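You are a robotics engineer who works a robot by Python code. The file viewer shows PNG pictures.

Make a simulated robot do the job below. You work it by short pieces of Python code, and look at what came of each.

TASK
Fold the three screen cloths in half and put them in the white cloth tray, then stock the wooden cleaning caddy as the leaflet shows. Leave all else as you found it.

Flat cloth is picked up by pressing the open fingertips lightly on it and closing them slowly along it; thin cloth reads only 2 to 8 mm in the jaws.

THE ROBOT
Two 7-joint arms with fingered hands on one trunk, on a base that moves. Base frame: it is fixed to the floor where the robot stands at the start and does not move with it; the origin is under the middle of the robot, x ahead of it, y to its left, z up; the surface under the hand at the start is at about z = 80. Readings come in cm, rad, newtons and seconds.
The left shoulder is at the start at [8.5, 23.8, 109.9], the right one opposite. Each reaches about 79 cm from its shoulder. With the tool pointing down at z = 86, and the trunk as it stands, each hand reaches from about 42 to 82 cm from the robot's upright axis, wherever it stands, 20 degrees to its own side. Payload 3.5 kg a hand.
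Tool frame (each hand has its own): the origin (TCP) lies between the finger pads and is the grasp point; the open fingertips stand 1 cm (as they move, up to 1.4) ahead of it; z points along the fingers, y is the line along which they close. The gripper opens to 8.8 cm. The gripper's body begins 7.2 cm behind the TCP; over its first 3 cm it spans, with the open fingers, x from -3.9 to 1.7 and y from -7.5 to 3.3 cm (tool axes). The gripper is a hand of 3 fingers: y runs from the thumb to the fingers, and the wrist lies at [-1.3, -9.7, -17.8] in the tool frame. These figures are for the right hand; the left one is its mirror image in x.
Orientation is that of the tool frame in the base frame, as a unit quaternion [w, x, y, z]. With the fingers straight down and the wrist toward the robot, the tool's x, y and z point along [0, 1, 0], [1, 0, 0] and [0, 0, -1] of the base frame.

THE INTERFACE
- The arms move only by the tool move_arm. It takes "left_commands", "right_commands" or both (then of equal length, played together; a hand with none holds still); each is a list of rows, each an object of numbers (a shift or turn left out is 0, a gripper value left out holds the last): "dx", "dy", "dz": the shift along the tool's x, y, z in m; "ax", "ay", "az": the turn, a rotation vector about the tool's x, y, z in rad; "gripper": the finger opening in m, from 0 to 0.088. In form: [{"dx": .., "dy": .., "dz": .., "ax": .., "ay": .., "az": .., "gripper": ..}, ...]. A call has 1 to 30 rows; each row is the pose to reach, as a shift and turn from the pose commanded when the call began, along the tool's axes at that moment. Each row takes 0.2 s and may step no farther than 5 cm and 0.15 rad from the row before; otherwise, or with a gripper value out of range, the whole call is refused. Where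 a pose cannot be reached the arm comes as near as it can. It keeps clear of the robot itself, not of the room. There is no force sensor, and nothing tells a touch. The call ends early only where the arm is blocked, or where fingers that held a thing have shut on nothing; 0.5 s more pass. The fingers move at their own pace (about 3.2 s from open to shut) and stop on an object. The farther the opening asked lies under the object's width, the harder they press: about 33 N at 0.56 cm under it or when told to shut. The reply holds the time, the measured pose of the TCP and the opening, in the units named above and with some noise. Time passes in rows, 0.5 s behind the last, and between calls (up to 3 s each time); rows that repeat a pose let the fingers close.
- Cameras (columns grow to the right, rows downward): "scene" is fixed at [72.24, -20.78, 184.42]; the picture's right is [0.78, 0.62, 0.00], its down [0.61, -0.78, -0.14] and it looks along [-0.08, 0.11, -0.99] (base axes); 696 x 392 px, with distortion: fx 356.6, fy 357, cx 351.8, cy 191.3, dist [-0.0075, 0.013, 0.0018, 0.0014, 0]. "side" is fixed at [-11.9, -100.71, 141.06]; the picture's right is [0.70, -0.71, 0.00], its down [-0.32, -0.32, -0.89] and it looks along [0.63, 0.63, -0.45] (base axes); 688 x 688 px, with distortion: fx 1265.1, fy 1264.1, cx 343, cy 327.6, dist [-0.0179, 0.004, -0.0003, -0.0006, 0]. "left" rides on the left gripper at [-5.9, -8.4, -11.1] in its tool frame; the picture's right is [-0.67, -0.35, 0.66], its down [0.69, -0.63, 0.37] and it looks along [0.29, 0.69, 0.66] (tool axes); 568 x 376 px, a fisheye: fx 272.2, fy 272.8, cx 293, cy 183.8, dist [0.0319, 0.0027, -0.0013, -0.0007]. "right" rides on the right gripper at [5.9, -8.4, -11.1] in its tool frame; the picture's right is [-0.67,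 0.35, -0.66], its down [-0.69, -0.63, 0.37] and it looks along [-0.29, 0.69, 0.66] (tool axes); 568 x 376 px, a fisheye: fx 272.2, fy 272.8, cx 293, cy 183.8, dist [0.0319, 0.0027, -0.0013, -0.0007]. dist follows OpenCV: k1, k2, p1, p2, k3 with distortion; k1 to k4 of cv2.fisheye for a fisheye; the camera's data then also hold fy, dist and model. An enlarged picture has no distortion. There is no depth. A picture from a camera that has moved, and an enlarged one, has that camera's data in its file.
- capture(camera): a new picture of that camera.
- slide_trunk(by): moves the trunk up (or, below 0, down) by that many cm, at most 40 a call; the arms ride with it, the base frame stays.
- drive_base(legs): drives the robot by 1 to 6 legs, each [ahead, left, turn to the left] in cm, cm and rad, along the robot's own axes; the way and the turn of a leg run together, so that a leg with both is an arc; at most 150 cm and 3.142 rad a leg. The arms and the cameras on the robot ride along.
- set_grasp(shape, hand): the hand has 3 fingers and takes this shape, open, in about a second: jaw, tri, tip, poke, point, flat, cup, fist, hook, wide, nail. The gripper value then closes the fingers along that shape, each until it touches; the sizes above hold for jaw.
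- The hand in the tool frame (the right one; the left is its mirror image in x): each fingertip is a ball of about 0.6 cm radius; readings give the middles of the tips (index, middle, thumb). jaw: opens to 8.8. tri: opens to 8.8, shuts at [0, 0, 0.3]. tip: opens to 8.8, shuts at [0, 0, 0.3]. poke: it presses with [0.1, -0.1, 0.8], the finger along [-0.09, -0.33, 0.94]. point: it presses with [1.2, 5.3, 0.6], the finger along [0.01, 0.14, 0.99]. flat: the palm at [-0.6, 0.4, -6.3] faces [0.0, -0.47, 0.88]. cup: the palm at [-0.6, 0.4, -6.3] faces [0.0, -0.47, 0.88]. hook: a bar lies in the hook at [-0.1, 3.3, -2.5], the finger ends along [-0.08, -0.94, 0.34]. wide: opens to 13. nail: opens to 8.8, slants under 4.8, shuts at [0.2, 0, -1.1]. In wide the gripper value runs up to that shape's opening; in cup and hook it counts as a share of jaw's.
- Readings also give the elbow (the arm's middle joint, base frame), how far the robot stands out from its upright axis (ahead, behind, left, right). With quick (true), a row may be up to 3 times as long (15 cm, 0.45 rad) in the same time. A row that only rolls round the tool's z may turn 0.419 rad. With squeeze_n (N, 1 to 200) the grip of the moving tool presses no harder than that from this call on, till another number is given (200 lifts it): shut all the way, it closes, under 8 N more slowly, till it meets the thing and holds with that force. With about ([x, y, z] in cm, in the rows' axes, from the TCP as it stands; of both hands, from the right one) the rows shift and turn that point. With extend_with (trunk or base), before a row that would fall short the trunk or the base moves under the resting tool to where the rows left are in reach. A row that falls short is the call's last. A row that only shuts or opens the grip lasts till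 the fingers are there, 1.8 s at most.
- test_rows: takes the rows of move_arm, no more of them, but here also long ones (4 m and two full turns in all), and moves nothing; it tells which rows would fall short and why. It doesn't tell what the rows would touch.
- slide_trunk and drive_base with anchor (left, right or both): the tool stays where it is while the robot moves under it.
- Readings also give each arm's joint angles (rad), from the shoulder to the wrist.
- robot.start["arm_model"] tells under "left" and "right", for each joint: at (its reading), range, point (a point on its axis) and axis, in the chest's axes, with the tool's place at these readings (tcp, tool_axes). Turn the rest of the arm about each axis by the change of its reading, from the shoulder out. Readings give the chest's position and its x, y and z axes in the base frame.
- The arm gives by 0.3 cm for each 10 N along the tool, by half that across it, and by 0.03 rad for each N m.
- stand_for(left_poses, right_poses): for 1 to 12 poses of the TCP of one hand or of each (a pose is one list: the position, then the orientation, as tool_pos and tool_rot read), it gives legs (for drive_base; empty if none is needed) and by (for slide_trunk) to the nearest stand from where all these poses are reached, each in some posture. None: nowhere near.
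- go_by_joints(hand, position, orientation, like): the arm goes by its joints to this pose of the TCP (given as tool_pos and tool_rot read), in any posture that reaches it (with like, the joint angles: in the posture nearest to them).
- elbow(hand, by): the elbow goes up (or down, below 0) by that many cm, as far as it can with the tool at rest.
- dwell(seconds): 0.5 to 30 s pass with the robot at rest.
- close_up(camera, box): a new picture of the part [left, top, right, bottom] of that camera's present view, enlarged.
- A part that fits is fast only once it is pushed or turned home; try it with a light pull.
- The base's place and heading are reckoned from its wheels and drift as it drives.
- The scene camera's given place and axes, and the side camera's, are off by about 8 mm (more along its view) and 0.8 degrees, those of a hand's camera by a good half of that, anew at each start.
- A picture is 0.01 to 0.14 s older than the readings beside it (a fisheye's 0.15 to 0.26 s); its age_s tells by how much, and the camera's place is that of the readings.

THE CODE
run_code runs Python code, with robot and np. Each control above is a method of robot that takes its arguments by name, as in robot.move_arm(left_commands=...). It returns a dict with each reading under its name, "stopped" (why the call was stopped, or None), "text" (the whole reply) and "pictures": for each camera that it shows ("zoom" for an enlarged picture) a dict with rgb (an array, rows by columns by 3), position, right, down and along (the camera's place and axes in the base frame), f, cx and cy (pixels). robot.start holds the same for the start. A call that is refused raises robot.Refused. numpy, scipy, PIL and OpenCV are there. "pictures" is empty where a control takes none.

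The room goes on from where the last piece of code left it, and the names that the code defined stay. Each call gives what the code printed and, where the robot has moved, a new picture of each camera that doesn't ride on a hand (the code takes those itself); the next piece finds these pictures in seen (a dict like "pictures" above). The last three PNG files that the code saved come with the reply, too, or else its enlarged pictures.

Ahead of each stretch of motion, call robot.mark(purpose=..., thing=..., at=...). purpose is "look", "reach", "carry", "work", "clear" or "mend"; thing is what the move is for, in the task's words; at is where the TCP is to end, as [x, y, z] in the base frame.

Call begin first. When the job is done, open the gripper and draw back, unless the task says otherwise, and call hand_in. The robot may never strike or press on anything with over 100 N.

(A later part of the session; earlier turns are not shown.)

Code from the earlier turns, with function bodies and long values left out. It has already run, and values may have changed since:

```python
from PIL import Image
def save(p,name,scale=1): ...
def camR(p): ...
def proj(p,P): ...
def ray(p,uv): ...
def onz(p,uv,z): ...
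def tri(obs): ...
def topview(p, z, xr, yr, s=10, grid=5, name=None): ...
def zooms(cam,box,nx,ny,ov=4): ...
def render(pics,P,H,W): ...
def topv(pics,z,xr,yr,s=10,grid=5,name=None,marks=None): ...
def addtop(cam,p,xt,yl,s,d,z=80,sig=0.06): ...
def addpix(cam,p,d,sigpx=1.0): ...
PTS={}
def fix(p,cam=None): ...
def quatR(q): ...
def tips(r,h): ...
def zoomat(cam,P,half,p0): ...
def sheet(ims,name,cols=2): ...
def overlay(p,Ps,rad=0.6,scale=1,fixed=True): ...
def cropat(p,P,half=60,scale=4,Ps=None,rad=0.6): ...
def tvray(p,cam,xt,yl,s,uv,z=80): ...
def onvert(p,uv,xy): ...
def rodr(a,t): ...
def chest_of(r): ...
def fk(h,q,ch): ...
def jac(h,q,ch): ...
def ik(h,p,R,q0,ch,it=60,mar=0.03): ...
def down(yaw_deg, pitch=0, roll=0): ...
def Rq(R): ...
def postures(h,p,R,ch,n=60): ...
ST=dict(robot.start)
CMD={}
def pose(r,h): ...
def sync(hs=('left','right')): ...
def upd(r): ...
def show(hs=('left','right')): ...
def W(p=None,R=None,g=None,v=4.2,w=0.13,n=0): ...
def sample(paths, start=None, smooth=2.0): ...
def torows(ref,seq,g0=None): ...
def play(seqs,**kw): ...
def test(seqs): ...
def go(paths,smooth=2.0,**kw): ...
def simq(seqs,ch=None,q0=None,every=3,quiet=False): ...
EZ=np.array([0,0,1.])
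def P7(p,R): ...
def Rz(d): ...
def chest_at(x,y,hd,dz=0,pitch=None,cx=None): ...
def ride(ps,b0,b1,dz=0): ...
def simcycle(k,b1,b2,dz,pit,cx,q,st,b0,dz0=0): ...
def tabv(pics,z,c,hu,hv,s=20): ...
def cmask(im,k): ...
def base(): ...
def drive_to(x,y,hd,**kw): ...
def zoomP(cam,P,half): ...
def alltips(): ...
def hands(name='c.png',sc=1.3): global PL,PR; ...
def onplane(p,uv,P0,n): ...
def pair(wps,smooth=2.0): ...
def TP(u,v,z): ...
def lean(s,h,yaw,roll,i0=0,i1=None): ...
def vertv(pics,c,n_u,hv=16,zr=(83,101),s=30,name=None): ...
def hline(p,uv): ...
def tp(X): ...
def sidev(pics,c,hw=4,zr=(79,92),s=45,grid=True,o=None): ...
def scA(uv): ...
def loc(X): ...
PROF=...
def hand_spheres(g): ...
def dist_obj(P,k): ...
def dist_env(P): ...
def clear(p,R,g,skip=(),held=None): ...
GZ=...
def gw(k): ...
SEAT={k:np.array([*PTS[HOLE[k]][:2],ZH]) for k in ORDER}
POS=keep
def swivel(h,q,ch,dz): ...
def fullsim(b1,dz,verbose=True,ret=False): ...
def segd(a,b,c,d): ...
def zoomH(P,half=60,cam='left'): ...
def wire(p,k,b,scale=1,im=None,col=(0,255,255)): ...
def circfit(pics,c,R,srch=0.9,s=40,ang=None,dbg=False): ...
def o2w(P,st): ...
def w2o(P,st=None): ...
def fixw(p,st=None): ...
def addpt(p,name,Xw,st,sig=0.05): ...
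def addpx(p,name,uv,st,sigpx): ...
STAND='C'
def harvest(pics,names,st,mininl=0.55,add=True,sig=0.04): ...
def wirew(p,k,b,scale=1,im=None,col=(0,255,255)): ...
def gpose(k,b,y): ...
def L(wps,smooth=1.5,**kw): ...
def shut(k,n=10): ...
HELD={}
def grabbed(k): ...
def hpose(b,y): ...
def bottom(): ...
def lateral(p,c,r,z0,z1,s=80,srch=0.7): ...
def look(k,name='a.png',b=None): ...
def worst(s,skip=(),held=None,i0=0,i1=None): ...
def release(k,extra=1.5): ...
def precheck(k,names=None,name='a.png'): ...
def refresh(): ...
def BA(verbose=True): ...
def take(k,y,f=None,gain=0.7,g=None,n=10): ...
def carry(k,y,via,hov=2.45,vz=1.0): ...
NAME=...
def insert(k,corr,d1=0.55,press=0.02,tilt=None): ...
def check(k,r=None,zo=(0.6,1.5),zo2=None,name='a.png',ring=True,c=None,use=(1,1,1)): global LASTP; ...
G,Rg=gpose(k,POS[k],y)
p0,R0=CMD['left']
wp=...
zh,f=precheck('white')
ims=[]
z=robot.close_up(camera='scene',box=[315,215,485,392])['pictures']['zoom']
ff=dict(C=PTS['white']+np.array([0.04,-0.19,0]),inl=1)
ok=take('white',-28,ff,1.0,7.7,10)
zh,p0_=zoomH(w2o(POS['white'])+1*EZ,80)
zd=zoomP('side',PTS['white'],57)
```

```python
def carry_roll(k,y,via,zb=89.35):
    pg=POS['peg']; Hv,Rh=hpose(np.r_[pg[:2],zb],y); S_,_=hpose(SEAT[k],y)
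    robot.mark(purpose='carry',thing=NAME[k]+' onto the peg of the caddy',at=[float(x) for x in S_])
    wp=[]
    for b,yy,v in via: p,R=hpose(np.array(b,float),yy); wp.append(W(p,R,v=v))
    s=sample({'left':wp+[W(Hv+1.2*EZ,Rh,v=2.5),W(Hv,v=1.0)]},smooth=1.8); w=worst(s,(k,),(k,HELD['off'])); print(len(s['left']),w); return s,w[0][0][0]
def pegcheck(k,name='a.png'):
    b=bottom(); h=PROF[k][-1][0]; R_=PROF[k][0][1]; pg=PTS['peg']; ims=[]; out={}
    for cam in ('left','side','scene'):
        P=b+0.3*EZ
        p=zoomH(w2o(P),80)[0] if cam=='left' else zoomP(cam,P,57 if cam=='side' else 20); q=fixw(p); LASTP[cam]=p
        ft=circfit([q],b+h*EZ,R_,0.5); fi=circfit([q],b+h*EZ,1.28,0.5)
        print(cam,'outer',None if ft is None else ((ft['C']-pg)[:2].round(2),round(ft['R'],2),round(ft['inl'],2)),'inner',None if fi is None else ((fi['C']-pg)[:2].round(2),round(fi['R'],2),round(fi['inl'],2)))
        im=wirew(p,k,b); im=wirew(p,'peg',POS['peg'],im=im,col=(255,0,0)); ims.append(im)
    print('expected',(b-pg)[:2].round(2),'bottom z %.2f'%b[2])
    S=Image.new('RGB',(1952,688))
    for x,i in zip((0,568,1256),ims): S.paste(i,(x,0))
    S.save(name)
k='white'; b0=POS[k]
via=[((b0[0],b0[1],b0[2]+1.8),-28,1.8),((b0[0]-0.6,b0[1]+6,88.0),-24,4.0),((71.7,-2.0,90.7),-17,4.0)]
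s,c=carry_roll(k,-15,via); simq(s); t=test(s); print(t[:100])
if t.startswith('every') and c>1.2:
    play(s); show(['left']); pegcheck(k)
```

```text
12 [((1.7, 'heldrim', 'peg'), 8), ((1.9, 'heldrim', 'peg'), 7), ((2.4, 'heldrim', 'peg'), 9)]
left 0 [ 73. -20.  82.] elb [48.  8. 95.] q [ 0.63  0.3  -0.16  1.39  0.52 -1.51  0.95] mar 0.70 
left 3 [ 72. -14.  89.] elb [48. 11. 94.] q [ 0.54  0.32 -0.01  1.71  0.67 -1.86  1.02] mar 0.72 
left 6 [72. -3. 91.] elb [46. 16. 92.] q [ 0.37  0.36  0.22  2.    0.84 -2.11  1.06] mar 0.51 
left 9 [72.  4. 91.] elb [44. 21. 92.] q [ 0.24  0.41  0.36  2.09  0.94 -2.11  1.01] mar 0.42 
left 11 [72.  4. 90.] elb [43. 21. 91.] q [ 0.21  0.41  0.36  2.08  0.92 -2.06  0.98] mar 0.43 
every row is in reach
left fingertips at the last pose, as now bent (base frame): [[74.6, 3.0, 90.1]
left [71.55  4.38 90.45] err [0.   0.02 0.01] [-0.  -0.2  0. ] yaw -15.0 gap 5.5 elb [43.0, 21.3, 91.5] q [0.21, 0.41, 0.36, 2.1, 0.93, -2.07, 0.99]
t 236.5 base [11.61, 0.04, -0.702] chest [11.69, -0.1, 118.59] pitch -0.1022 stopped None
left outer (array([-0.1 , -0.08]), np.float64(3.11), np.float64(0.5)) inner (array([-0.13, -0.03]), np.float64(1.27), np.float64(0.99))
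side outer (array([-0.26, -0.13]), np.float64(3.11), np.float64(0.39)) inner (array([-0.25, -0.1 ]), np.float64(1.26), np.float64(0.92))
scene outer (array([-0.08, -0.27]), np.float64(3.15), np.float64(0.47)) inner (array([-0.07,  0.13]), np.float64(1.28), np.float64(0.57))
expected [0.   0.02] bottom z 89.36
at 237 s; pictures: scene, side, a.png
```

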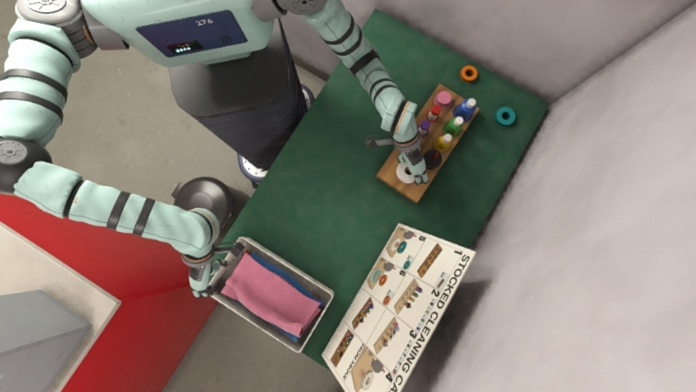

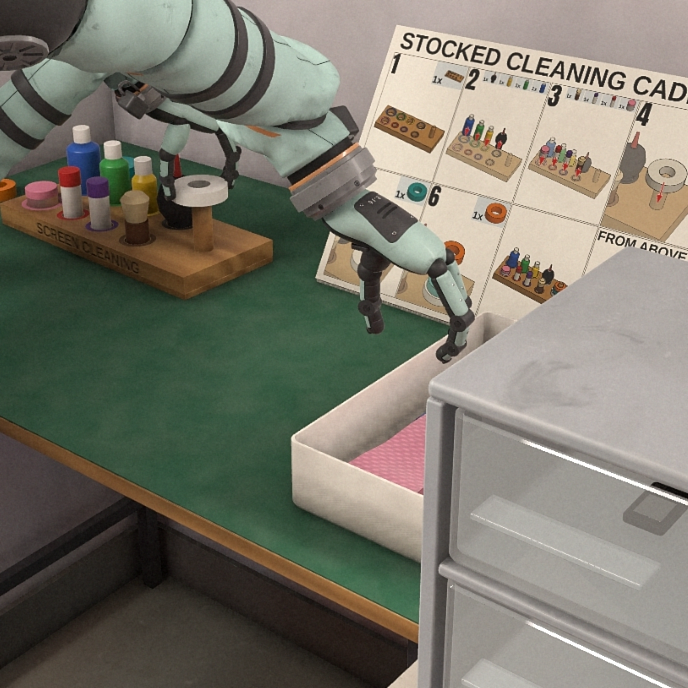

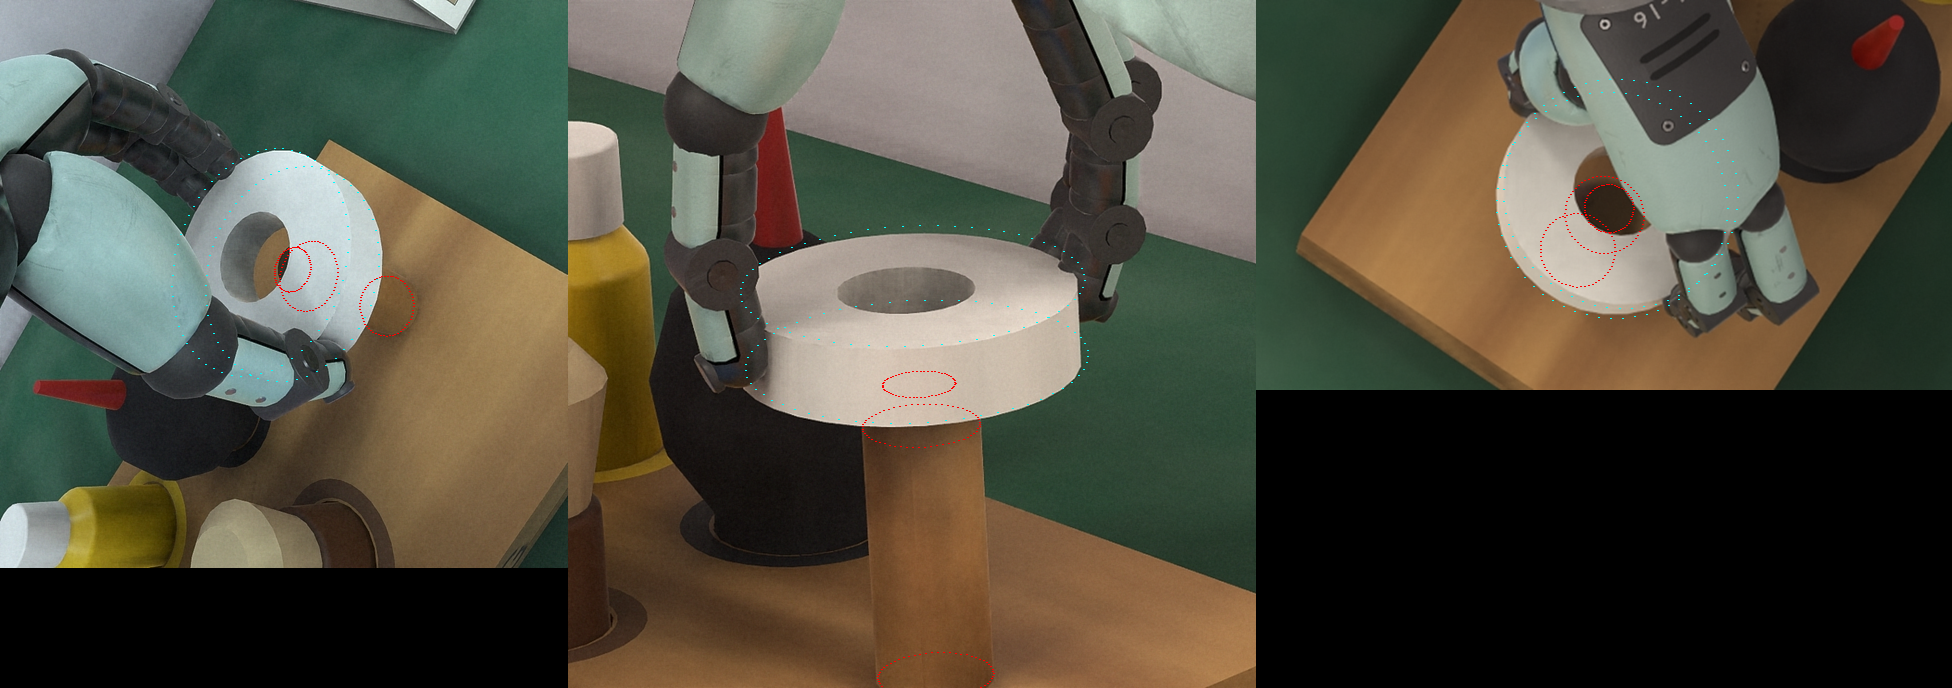

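```python
def thread(k,corr,press=0.0):
    p,R=CMD['left']; p=p+np.r_[corr,0]; zb=bottom()[2]; e0=(pose(ST,'left')[0]-CMD['left'][0])[2]
    L([W(p-0.15*EZ,R,n=1.2),W(p-(zb-87.5)*EZ,v=0.6)],smooth=0.5); e=pose(ST,'left')[0]-CMD['left'][0]; print('on peg err',e.round(2),'gap',ST['left_finger_gap'])
    if e[2]-e0>0.12: print('CAUGHT'); return False
    zs=SEAT[k][2]-press
    L([W(p-(zb-zs-0.8)*EZ,v=1.0),W(p-(zb-zs)*EZ,v=0.5)],smooth=0.8); show(['left']); return True
def lookr(k,name='a.png'):
    b=bottom(); P=b+1.5*EZ; S=Image.new('RGB',(1952,688))
    for x,p in zip((0,568,1256),(zoomH(w2o(P),80)[0],zoomP('side',P,57),zoomP('scene',P,20))):
        LASTP[p['cam']]=p; S.paste(wirew(p,k,b),(x,0))
    S.save(name)
ok=thread('white',np.array([0.14,-0.01])); print(ok,bottom()); lookr('white')
```

```text
on peg err [0.01 0.01 0.02] gap 5.63
left [71.68  4.38 84.1 ] err [-0.01  0.03  0.06] [-0.1 -0.1  0. ] yaw -15.0 gap 5.63 elb [40.5, 23.1, 90.9] q [0.11, 0.4, 0.28, 1.99, 0.75, -1.75, 0.88]
t 239.5 base [11.61, 0.04, -0.702] chest [11.66, -0.09, 118.6] pitch -0.102 stopped None
True [71.67626688  4.64092071 83.01016103]
at 239 s; pictures: scene, side, a.png
```

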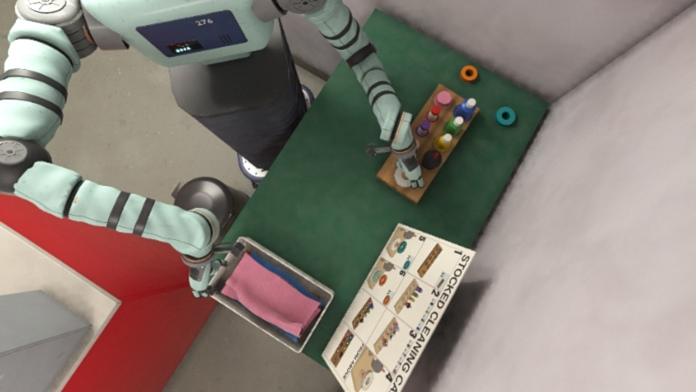

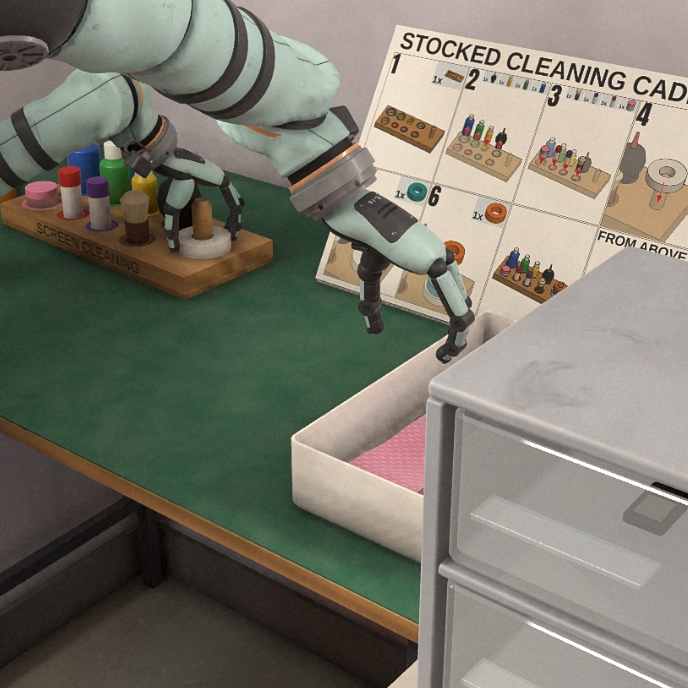

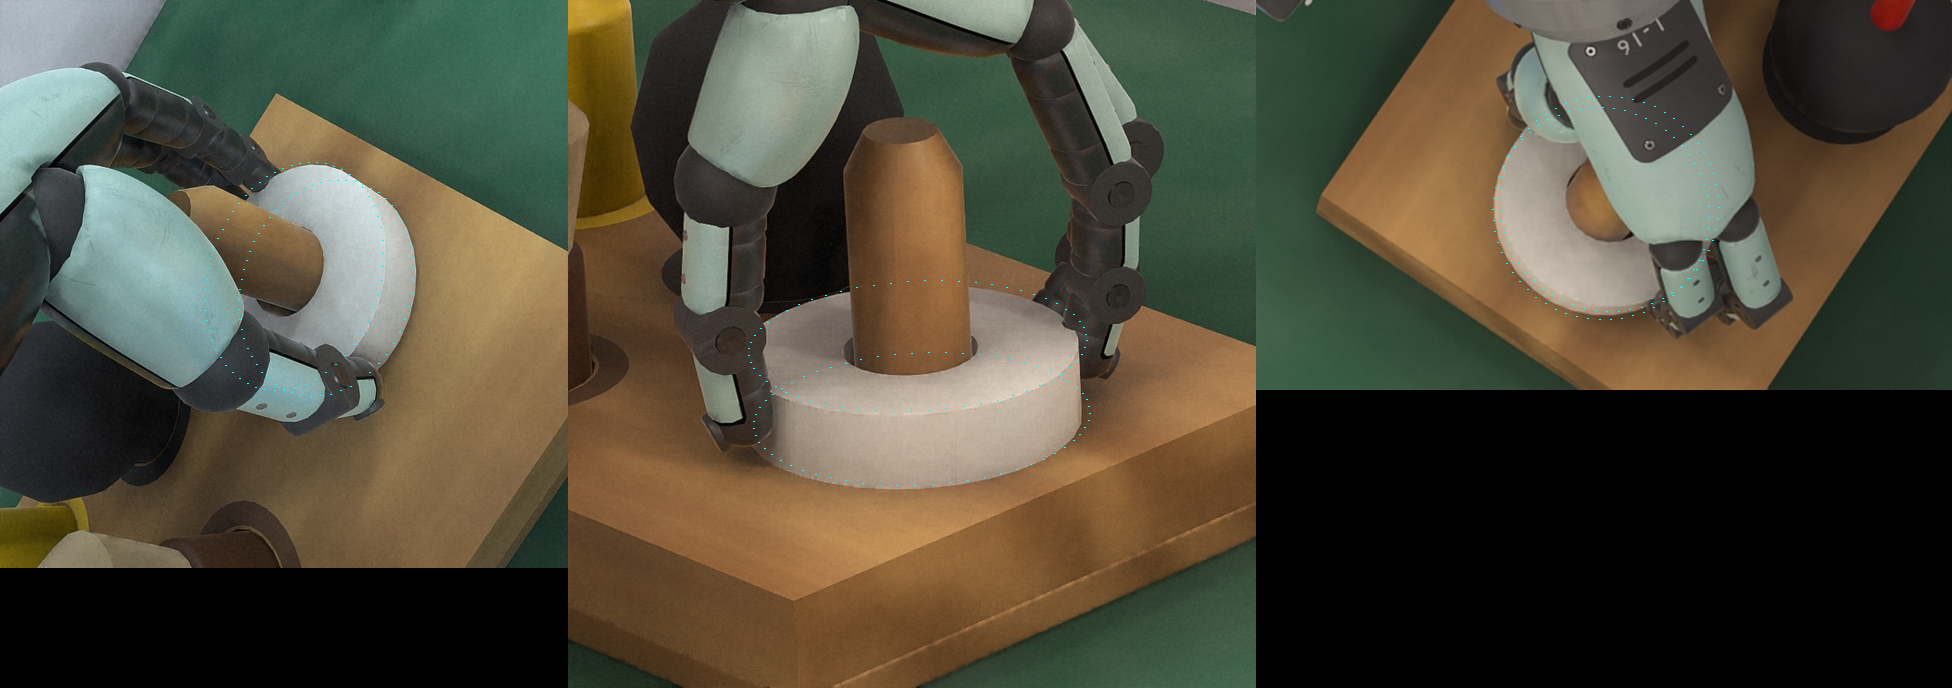

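```python
PROF['white']=[(0,3.13),(1.42,3.13)]; POS['white']=SEAT['white'].copy()
def armclear(s,q=None):
    ch=chest_of(ST); q=np.array(ST['left_joint angles']) if q is None else q; out=[]
    for i,(p,R,g) in enumerate(s['left']):
        q,e,pts=ik('left',p,R,q,ch); E=o2w(pts[3],STAND); Wr=o2w(p+R@np.array([1.3,-9.7,-17.8]),STAND)
        for t in np.linspace(0,1,12):
            P=E+(Wr-E)*t; r=6.0 if t<0.35 else 4.8
            for k_ in POS: out.append((round(float(dist_obj(P,k_)-r),1),k_,i,round(t,1)))
            for k_,d in dist_env(P).items(): out.append((round(float(d-r),1),k_,i,round(t,1)))
    return sorted(out)[:2]
k='teal'
for y in (0,10,20,30,40,50):
    G,Rg=gpose(k,POS[k],y); p0,R0=CMD['left']
    s=sample({'left':[W(p0+10*EZ),W(G+13*EZ,Rg),W(G)]})
    print('pick',y,G.round(1),clear(o2w(G,STAND),Rg,gw(k)+1.4,(k,)),armclear(s))
y=25; G,Rg=gpose(k,POS[k],y); g0=gw('white')+0.9
wp=[W(p0+2.2*EZ,R0,g=g0,v=2.5),W(p0+7.6*EZ,down(-13),g=g0,v=3.8),W([74.5,9.5,95.0],down(-6),g=g0),W([81.5,28,94.0],down(18),g=gw(k)+1.4),W(G+8*EZ+np.array([-0.3,-1,0]),Rg,v=4.0),W(G+4.6*EZ,Rg,v=2.2)]
s=sample({'left':wp},start={'left':(p0,R0,g0)},smooth=1.8); print(len(s['left']),worst(s,('white',)),armclear(s)); simq(s,every=3); print(test(s)[:200])
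```

```text
pick 0 [84.4 38.1 81.4] [(0.4, 'cam', 'blue'), (5.1, 'cam', 'green')] [(6.2, 'blue', 16, np.float64(0.8)), (6.2, 'blue', 16, np.float64(0.9))]
pick 10 [84.5 38.1 81.4] [(0.6, 'cam', 'blue'), (4.1, 'cam', 'green')] [(5.2, 'blue', 16, np.float64(0.9)), (5.4, 'blue', 16, np.float64(0.8))]
pick 20 [84.5 38.1 81.4] [(1.8, 'cam', 'blue'), (3.6, 'wrist', 'blue')] [(4.4, 'blue', 16, np.float64(0.9)), (4.7, 'blue', 16, np.float64(0.8))]
pick 30 [84.5 38.1 81.4] [(3.0, 'wrist', 'blue'), (3.4, 'cam', 'blue')] [(3.8, 'blue', 16, np.float64(0.9)), (4.1, 'blue', 16, np.float64(0.8))]
pick 40 [84.5 38.1 81.4] [(2.7, 'wrist', 'blue'), (3.1, 'ring', 'blue')] [(3.5, 'blue', 16, np.float64(0.9)), (3.6, 'blue', 16, np.float64(0.8))]
pick 50 [84.5 38.1 81.4] [(2.7, 'wrist', 'blue'), (3.0, 'ring', 'blue')] [(3.4, 'blue', 16, np.float64(0.8)), (3.4, 'blue', 16, np.float64(0.9))]
15 [((2.0, 'mp', 'peg'), 0), ((2.4, 'ttip', 'peg'), 1), ((3.0, 'ttip', 'peg'), 2)] [(8.0, 'blue', 14, np.float64(0.8)), (8.1, 'blue', 14, np.float64(0.9))]
left 0 [72.  4. 85.] elb [41. 23. 91.] q [ 0.13  0.4   0.29  1.98  0.76 -1.77  0.88] mar 0.53 
left 3 [73.  7. 93.] elb [45. 21. 92.] q [ 0.27  0.43  0.44  2.08  0.98 -2.19  1.06] mar 0.43 
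left 6 [78. 17. 95.] elb [46. 24. 94.] q [ 0.25  0.55  0.66  1.94  0.98 -2.16  1.05] mar 0.58 
left 9 [82. 29. 93.] elb [47. 28. 97.] q [ 0.2   0.69  0.8   1.66  0.86 -1.93  0.97] mar 0.86 
left 12 [84. 37. 88.] elb [47. 31. 98.] q [ 0.14  0.78  0.83  1.31  0.74 -1.57  0.81] mar 1.18 
left 14 [84. 38. 86.] elb [47. 31. 98.] q [ 0.13  0.78  0.82  1.24  0.71 -1.47  0.76] mar 1.18 
every row is in reach
left fingertips at the last pose, as now bent (base frame): [[87.6, 39.0, 85.7], [87.0, 40.3, 85.7], [81.1, 36.5, 85.8]]
at 239 s; pictures: scene, side
```

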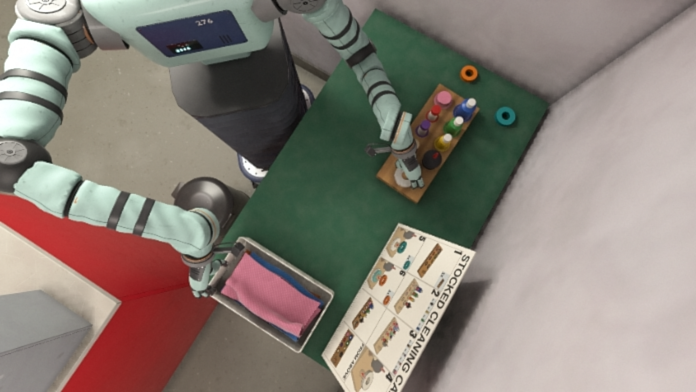

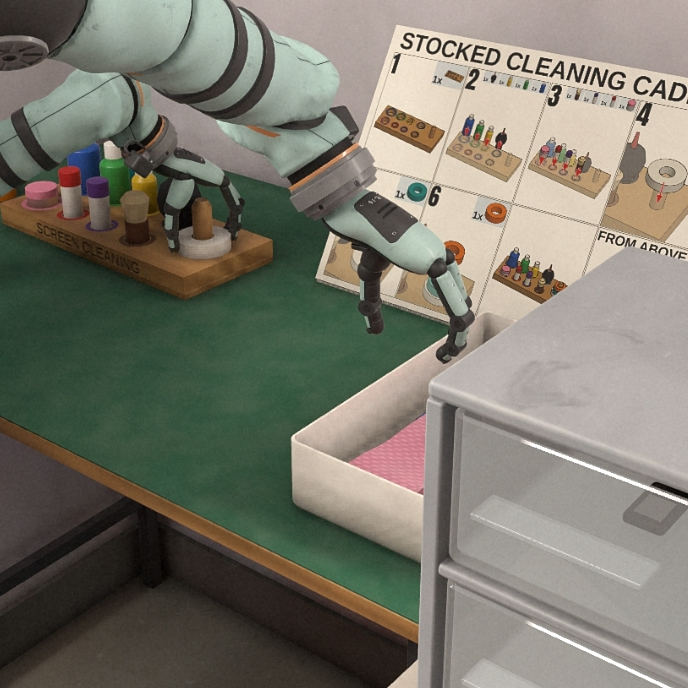

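```python
k='teal'; y=32; GZ['teal']=0.85; G,Rg=gpose(k,POS[k],y); p0,R0=CMD['left']; g0=gw('white')+0.9
wp=[W(p0+2.2*EZ,R0,g=g0,v=2.5),W(p0+7.6*EZ,down(-13),g=g0,v=3.8),W([74.5,9.5,95.0],down(-5),g=g0),W([81.5,28,94.0],down(23),g=gw(k)+1.4),W(G+8*EZ+np.array([-0.3,-1,0]),Rg,v=4.0),W(G+4.6*EZ,Rg,v=2.2)]
s=sample({'left':wp},start={'left':(p0,R0,g0)},smooth=1.8); w=worst(s,('white',)); print(w)
if w[0][0][0]>1.5:
    robot.mark(purpose='clear',thing='white roll',at=[float(x) for x in p0+7.6*EZ])
    release('white',0.9)
    robot.mark(purpose='reach',thing='teal roll',at=[float(x) for x in G])
    L(wp,smooth=1.8); show(['left']); PTS['teal'][2]=81.7; zh,f=precheck('teal')
    zd=zoomP('side',np.array([73,20,88.]),130); Image.fromarray(zd['rgb']).save('b.png')
```

```text
[((2.0, 'mp', 'peg'), 0), ((2.4, 'ttip', 'peg'), 1), ((3.0, 'ttip', 'peg'), 2)]
released, gap 7.07 None
left [84.46 38.09 85.96] err [-0.05  0.03 -0.04] [-0.3  0.   0. ] yaw 32.0 gap 6.91 elb [47.3, 30.5, 98.4] q [0.14, 0.78, 0.8, 1.26, 0.66, -1.52, 0.92]
t 243.9 base [11.61, 0.04, -0.702] chest [11.72, 0.01, 118.64] pitch -0.1015 stopped None
teal top seen at [-0.24 -0.17] R 2.70 inl 0.82
at 244 s; pictures: scene, side, a.png, b.png
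```

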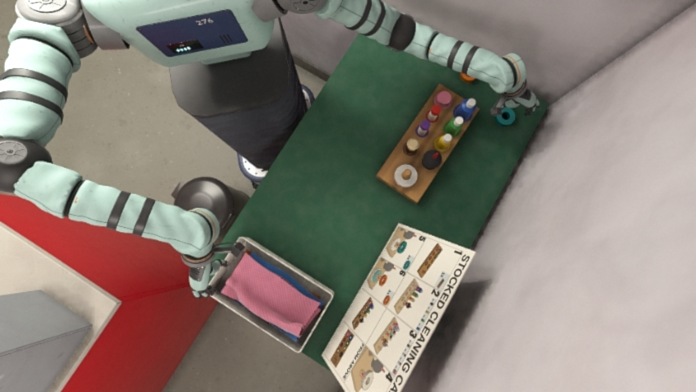

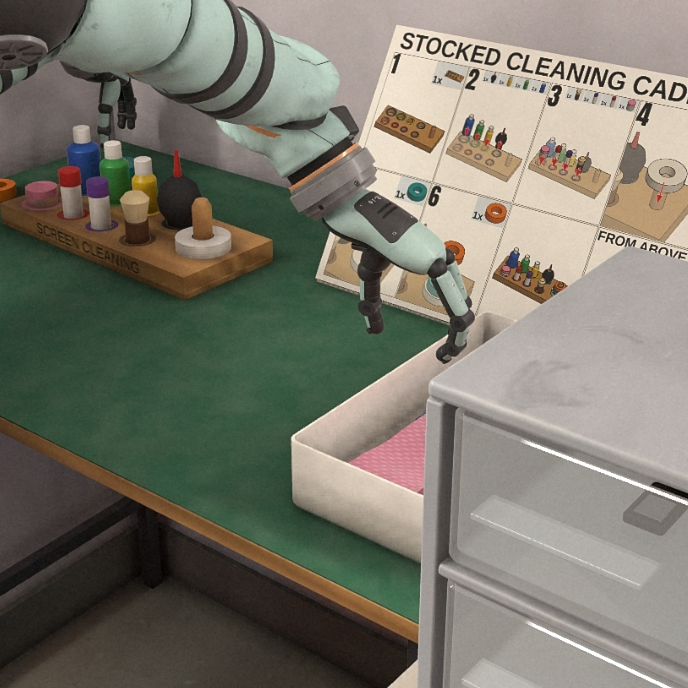

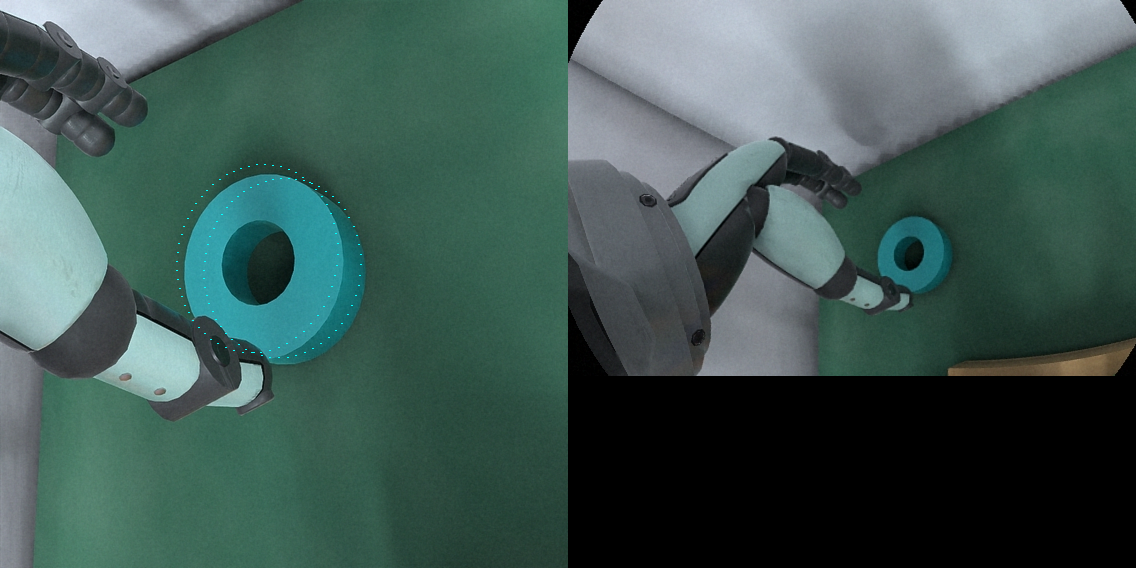

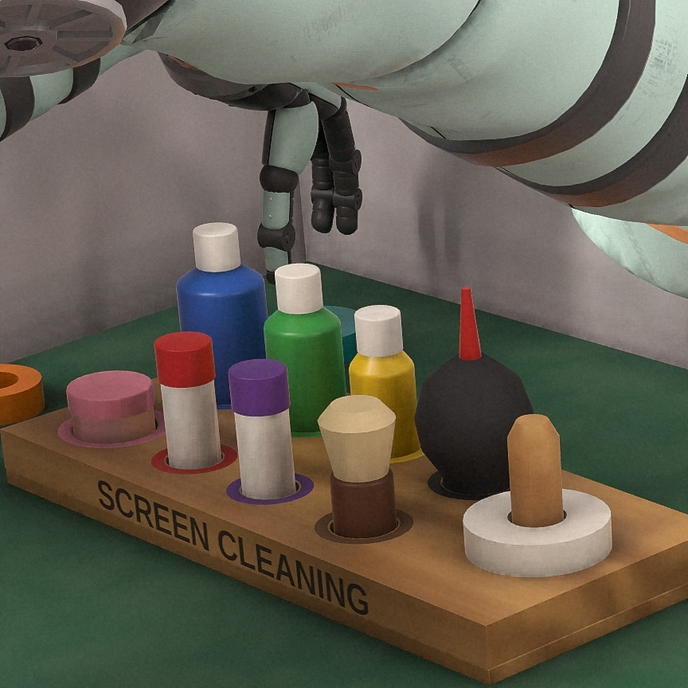

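```python
PROF['teal']=[(0,2.71),(1.42,2.71)]
ok=take('teal',32,f,0.95,6.9,10); print(ok); show(['left']); print(tips(ST,'left').round(2))
zh,p0_=zoomH(w2o(POS['teal'])+1*EZ,80); zd=zoomP('side',np.array([75,30,88.]),80); sheet([wirew(zh,'teal',POS['teal']),Image.fromarray(zd['rgb'])],'a.png')
k='teal'; b0=POS[k]; SEAT['teal'][2]=84.38
via=[((b0[0],b0[1],b0[2]+1.8),32,1.8),((b0[0]-0.6,b0[1]-3.5,90.0),28,4.0),((80.5,25,94.0),16,4.2),((73.5,10,94.0),-4,4.2),((71.7,5.2,92.3),-9,3.5)]
s,c=carry_roll(k,-10,via); print(armclear(s)); simq(s)
```

```text
gap 4.83 want 5.42 [[-0.52, 2.95, 0.34], [0.98, 3.14, 0.33], [-0.09, -3.15, 0.29]] None
off [0.14 0.07 1.08]
True
left [84.28 37.88 81.35] err [-0.04  0.01 -0.05] [-0.3  0.   0. ] yaw 32.0 gap 4.83 elb [46.7, 30.0, 97.5] q [0.13, 0.74, 0.75, 1.17, 0.58, -1.36, 0.9]
t 246.9 base [11.61, 0.04, -0.702] chest [11.71, 0.01, 118.64] pitch -0.1015 stopped None
[[87.06 39.   81.  ]
 [86.42 40.37 81.01]
 [81.66 36.13 81.07]]
15 [((2.0, 'heldrim', 'blower'), 10), ((2.0, 'heldrim', 'peg'), 14), ((2.2, 'heldrim', 'peg'), 13)]
[(4.2, 'blue', 0, np.float64(0.9)), (4.4, 'blue', 0, np.float64(0.8))]
left 0 [84. 38. 82.] elb [47. 30. 98.] q [ 0.14  0.75  0.75  1.17  0.58 -1.37  0.9 ] mar 1.14 
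left 3 [83. 34. 90.] elb [48. 29. 98.] q [ 0.17  0.74  0.81  1.46  0.74 -1.75  0.97] mar 1.05 
left 6 [80. 23. 95.] elb [48. 26. 96.] q [ 0.25  0.62  0.74  1.8   0.91 -2.11  1.06] mar 0.71 
left 9 [75. 12. 95.] elb [46. 21. 93.] q [ 0.29  0.46  0.58  2.06  1.   -2.3   1.12] mar 0.45 
left 12 [72.  4. 92.] elb [44. 20. 91.] q [ 0.26  0.38  0.37  2.1   0.9  -2.18  1.09] mar 0.41 
left 14 [72.  4. 90.] elb [43. 20. 91.] q [ 0.23  0.38  0.35  2.09  0.85 -2.1   1.07] mar 0.43
at 247 s; pictures: scene, side, a.png
```

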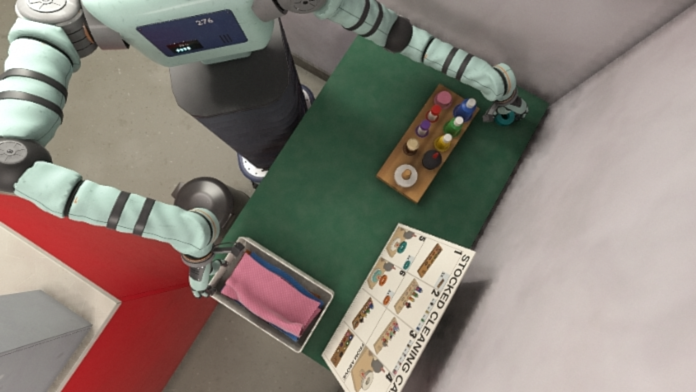

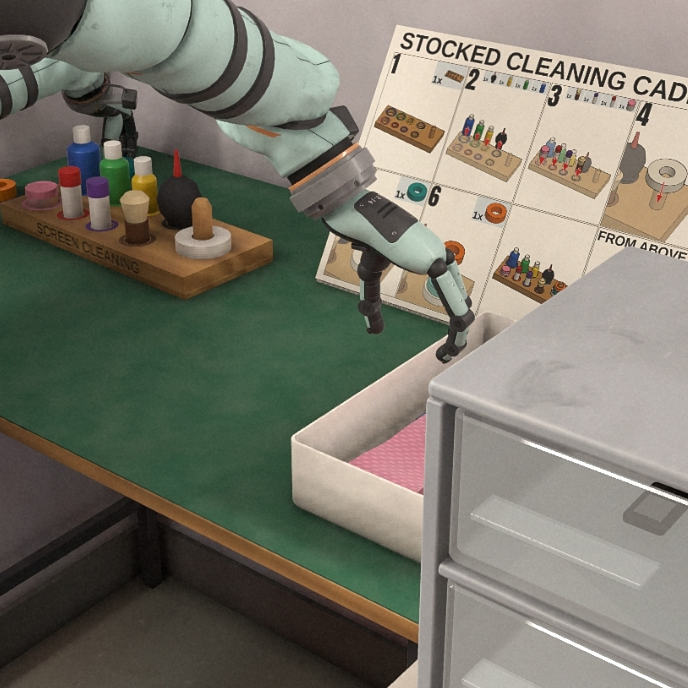

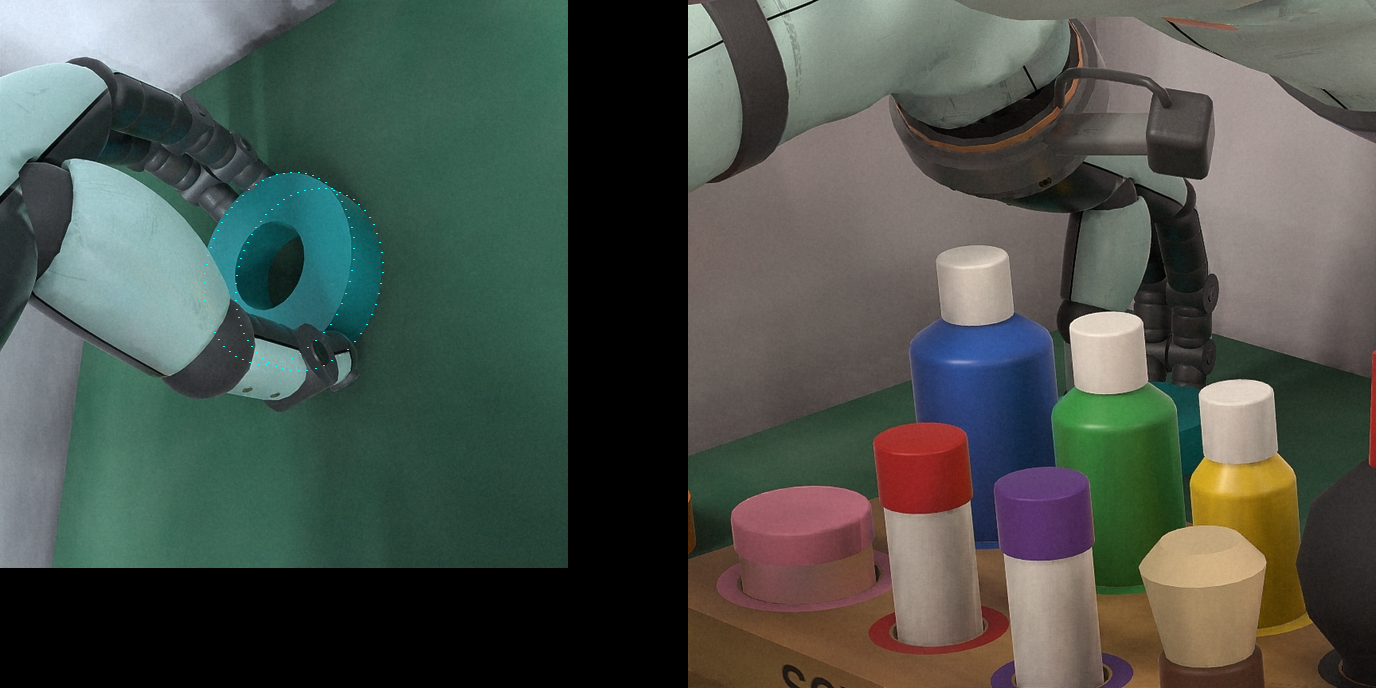

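```python
play(s); show(['left']); pegcheck('teal')
```

```text
left [71.52  4.33 90.41] err [-0.04  0.03 -0.02] [ 0.3 -0.   0.3] yaw -9.7 gap 4.77 elb [42.9, 20.5, 91.4] q [0.22, 0.39, 0.34, 2.1, 0.87, -2.11, 1.08]
t 250.2 base [11.61, 0.04, -0.702] chest [11.67, -0.08, 118.67] pitch -0.1015 stopped None
left outer (array([0.03, 0.09]), np.float64(2.77), np.float64(0.4)) inner (array([0.03, 0.09]), np.float64(1.28), np.float64(0.94))
side outer (array([-0.1 ,  0.03]), np.float64(2.79), np.float64(0.74)) inner (array([-0.1 ,  0.03]), np.float64(1.28), np.float64(1.0))
scene outer (array([ 0.07, -0.21]), np.float64(2.72), np.float64(0.45)) inner (array([0.07, 0.24]), np.float64(1.3), np.float64(0.51))
expected [-0.04  0.03] bottom z 89.33
at 250 s; pictures: scene, side, a.png
```

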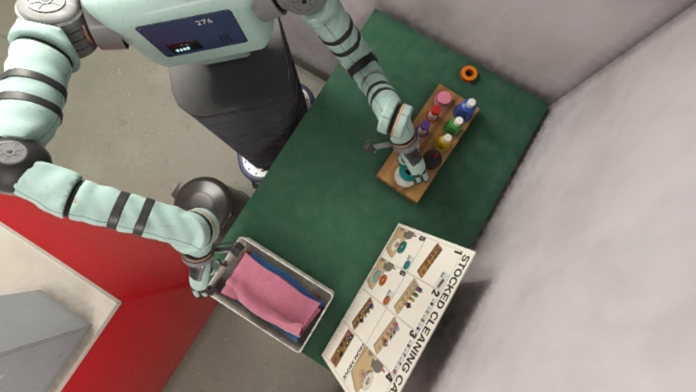

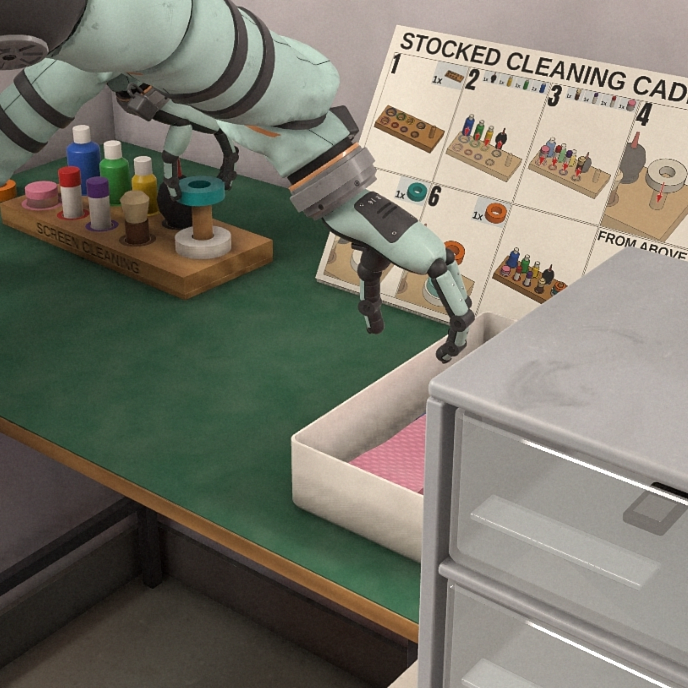

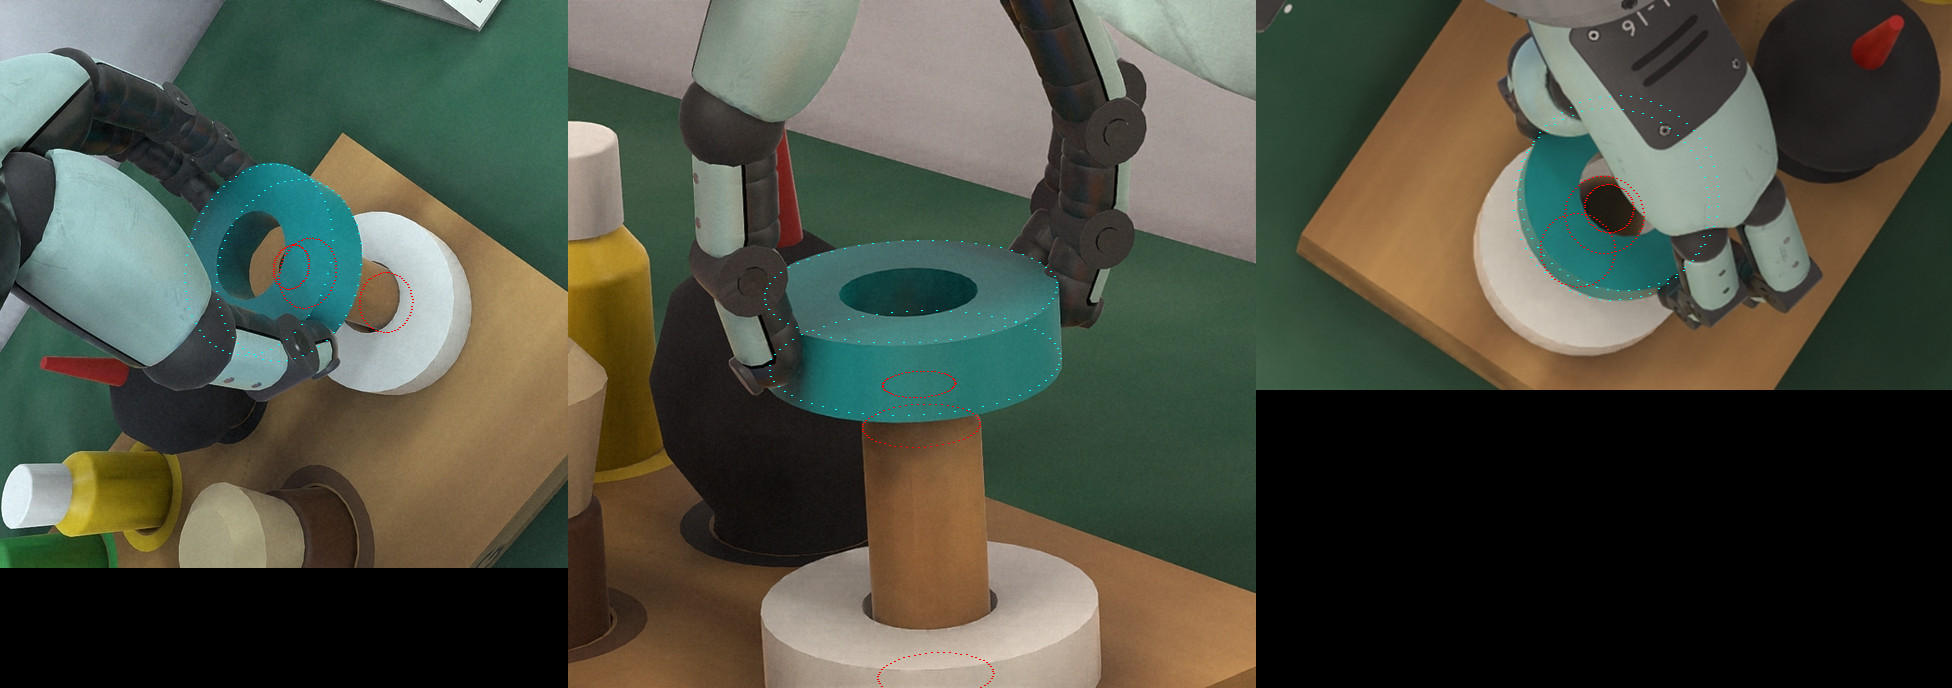

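```python
PROF['teal']=[(0,2.78),(1.45,2.78)]; SEAT['teal'][2]=84.5
ok=thread('teal',np.array([0.0,-0.11])); print(ok,bottom()); lookr('teal')
```

```text
on peg err [-0.02  0.02 -0.03] gap 4.77
left [71.54  4.19 85.65] err [-0.02 -0.    0.05] [ 0.2 -0.   0.3] yaw -9.7 gap 4.77 elb [41.0, 22.2, 91.0] q [0.14, 0.39, 0.27, 2.02, 0.73, -1.86, 1.02]
t 252.9 base [11.61, 0.04, -0.702] chest [11.64, -0.08, 118.67] pitch -0.1013 stopped None
True [71.52994911  4.51192835 84.57105402]
at 253 s; pictures: scene, side, a.png
```

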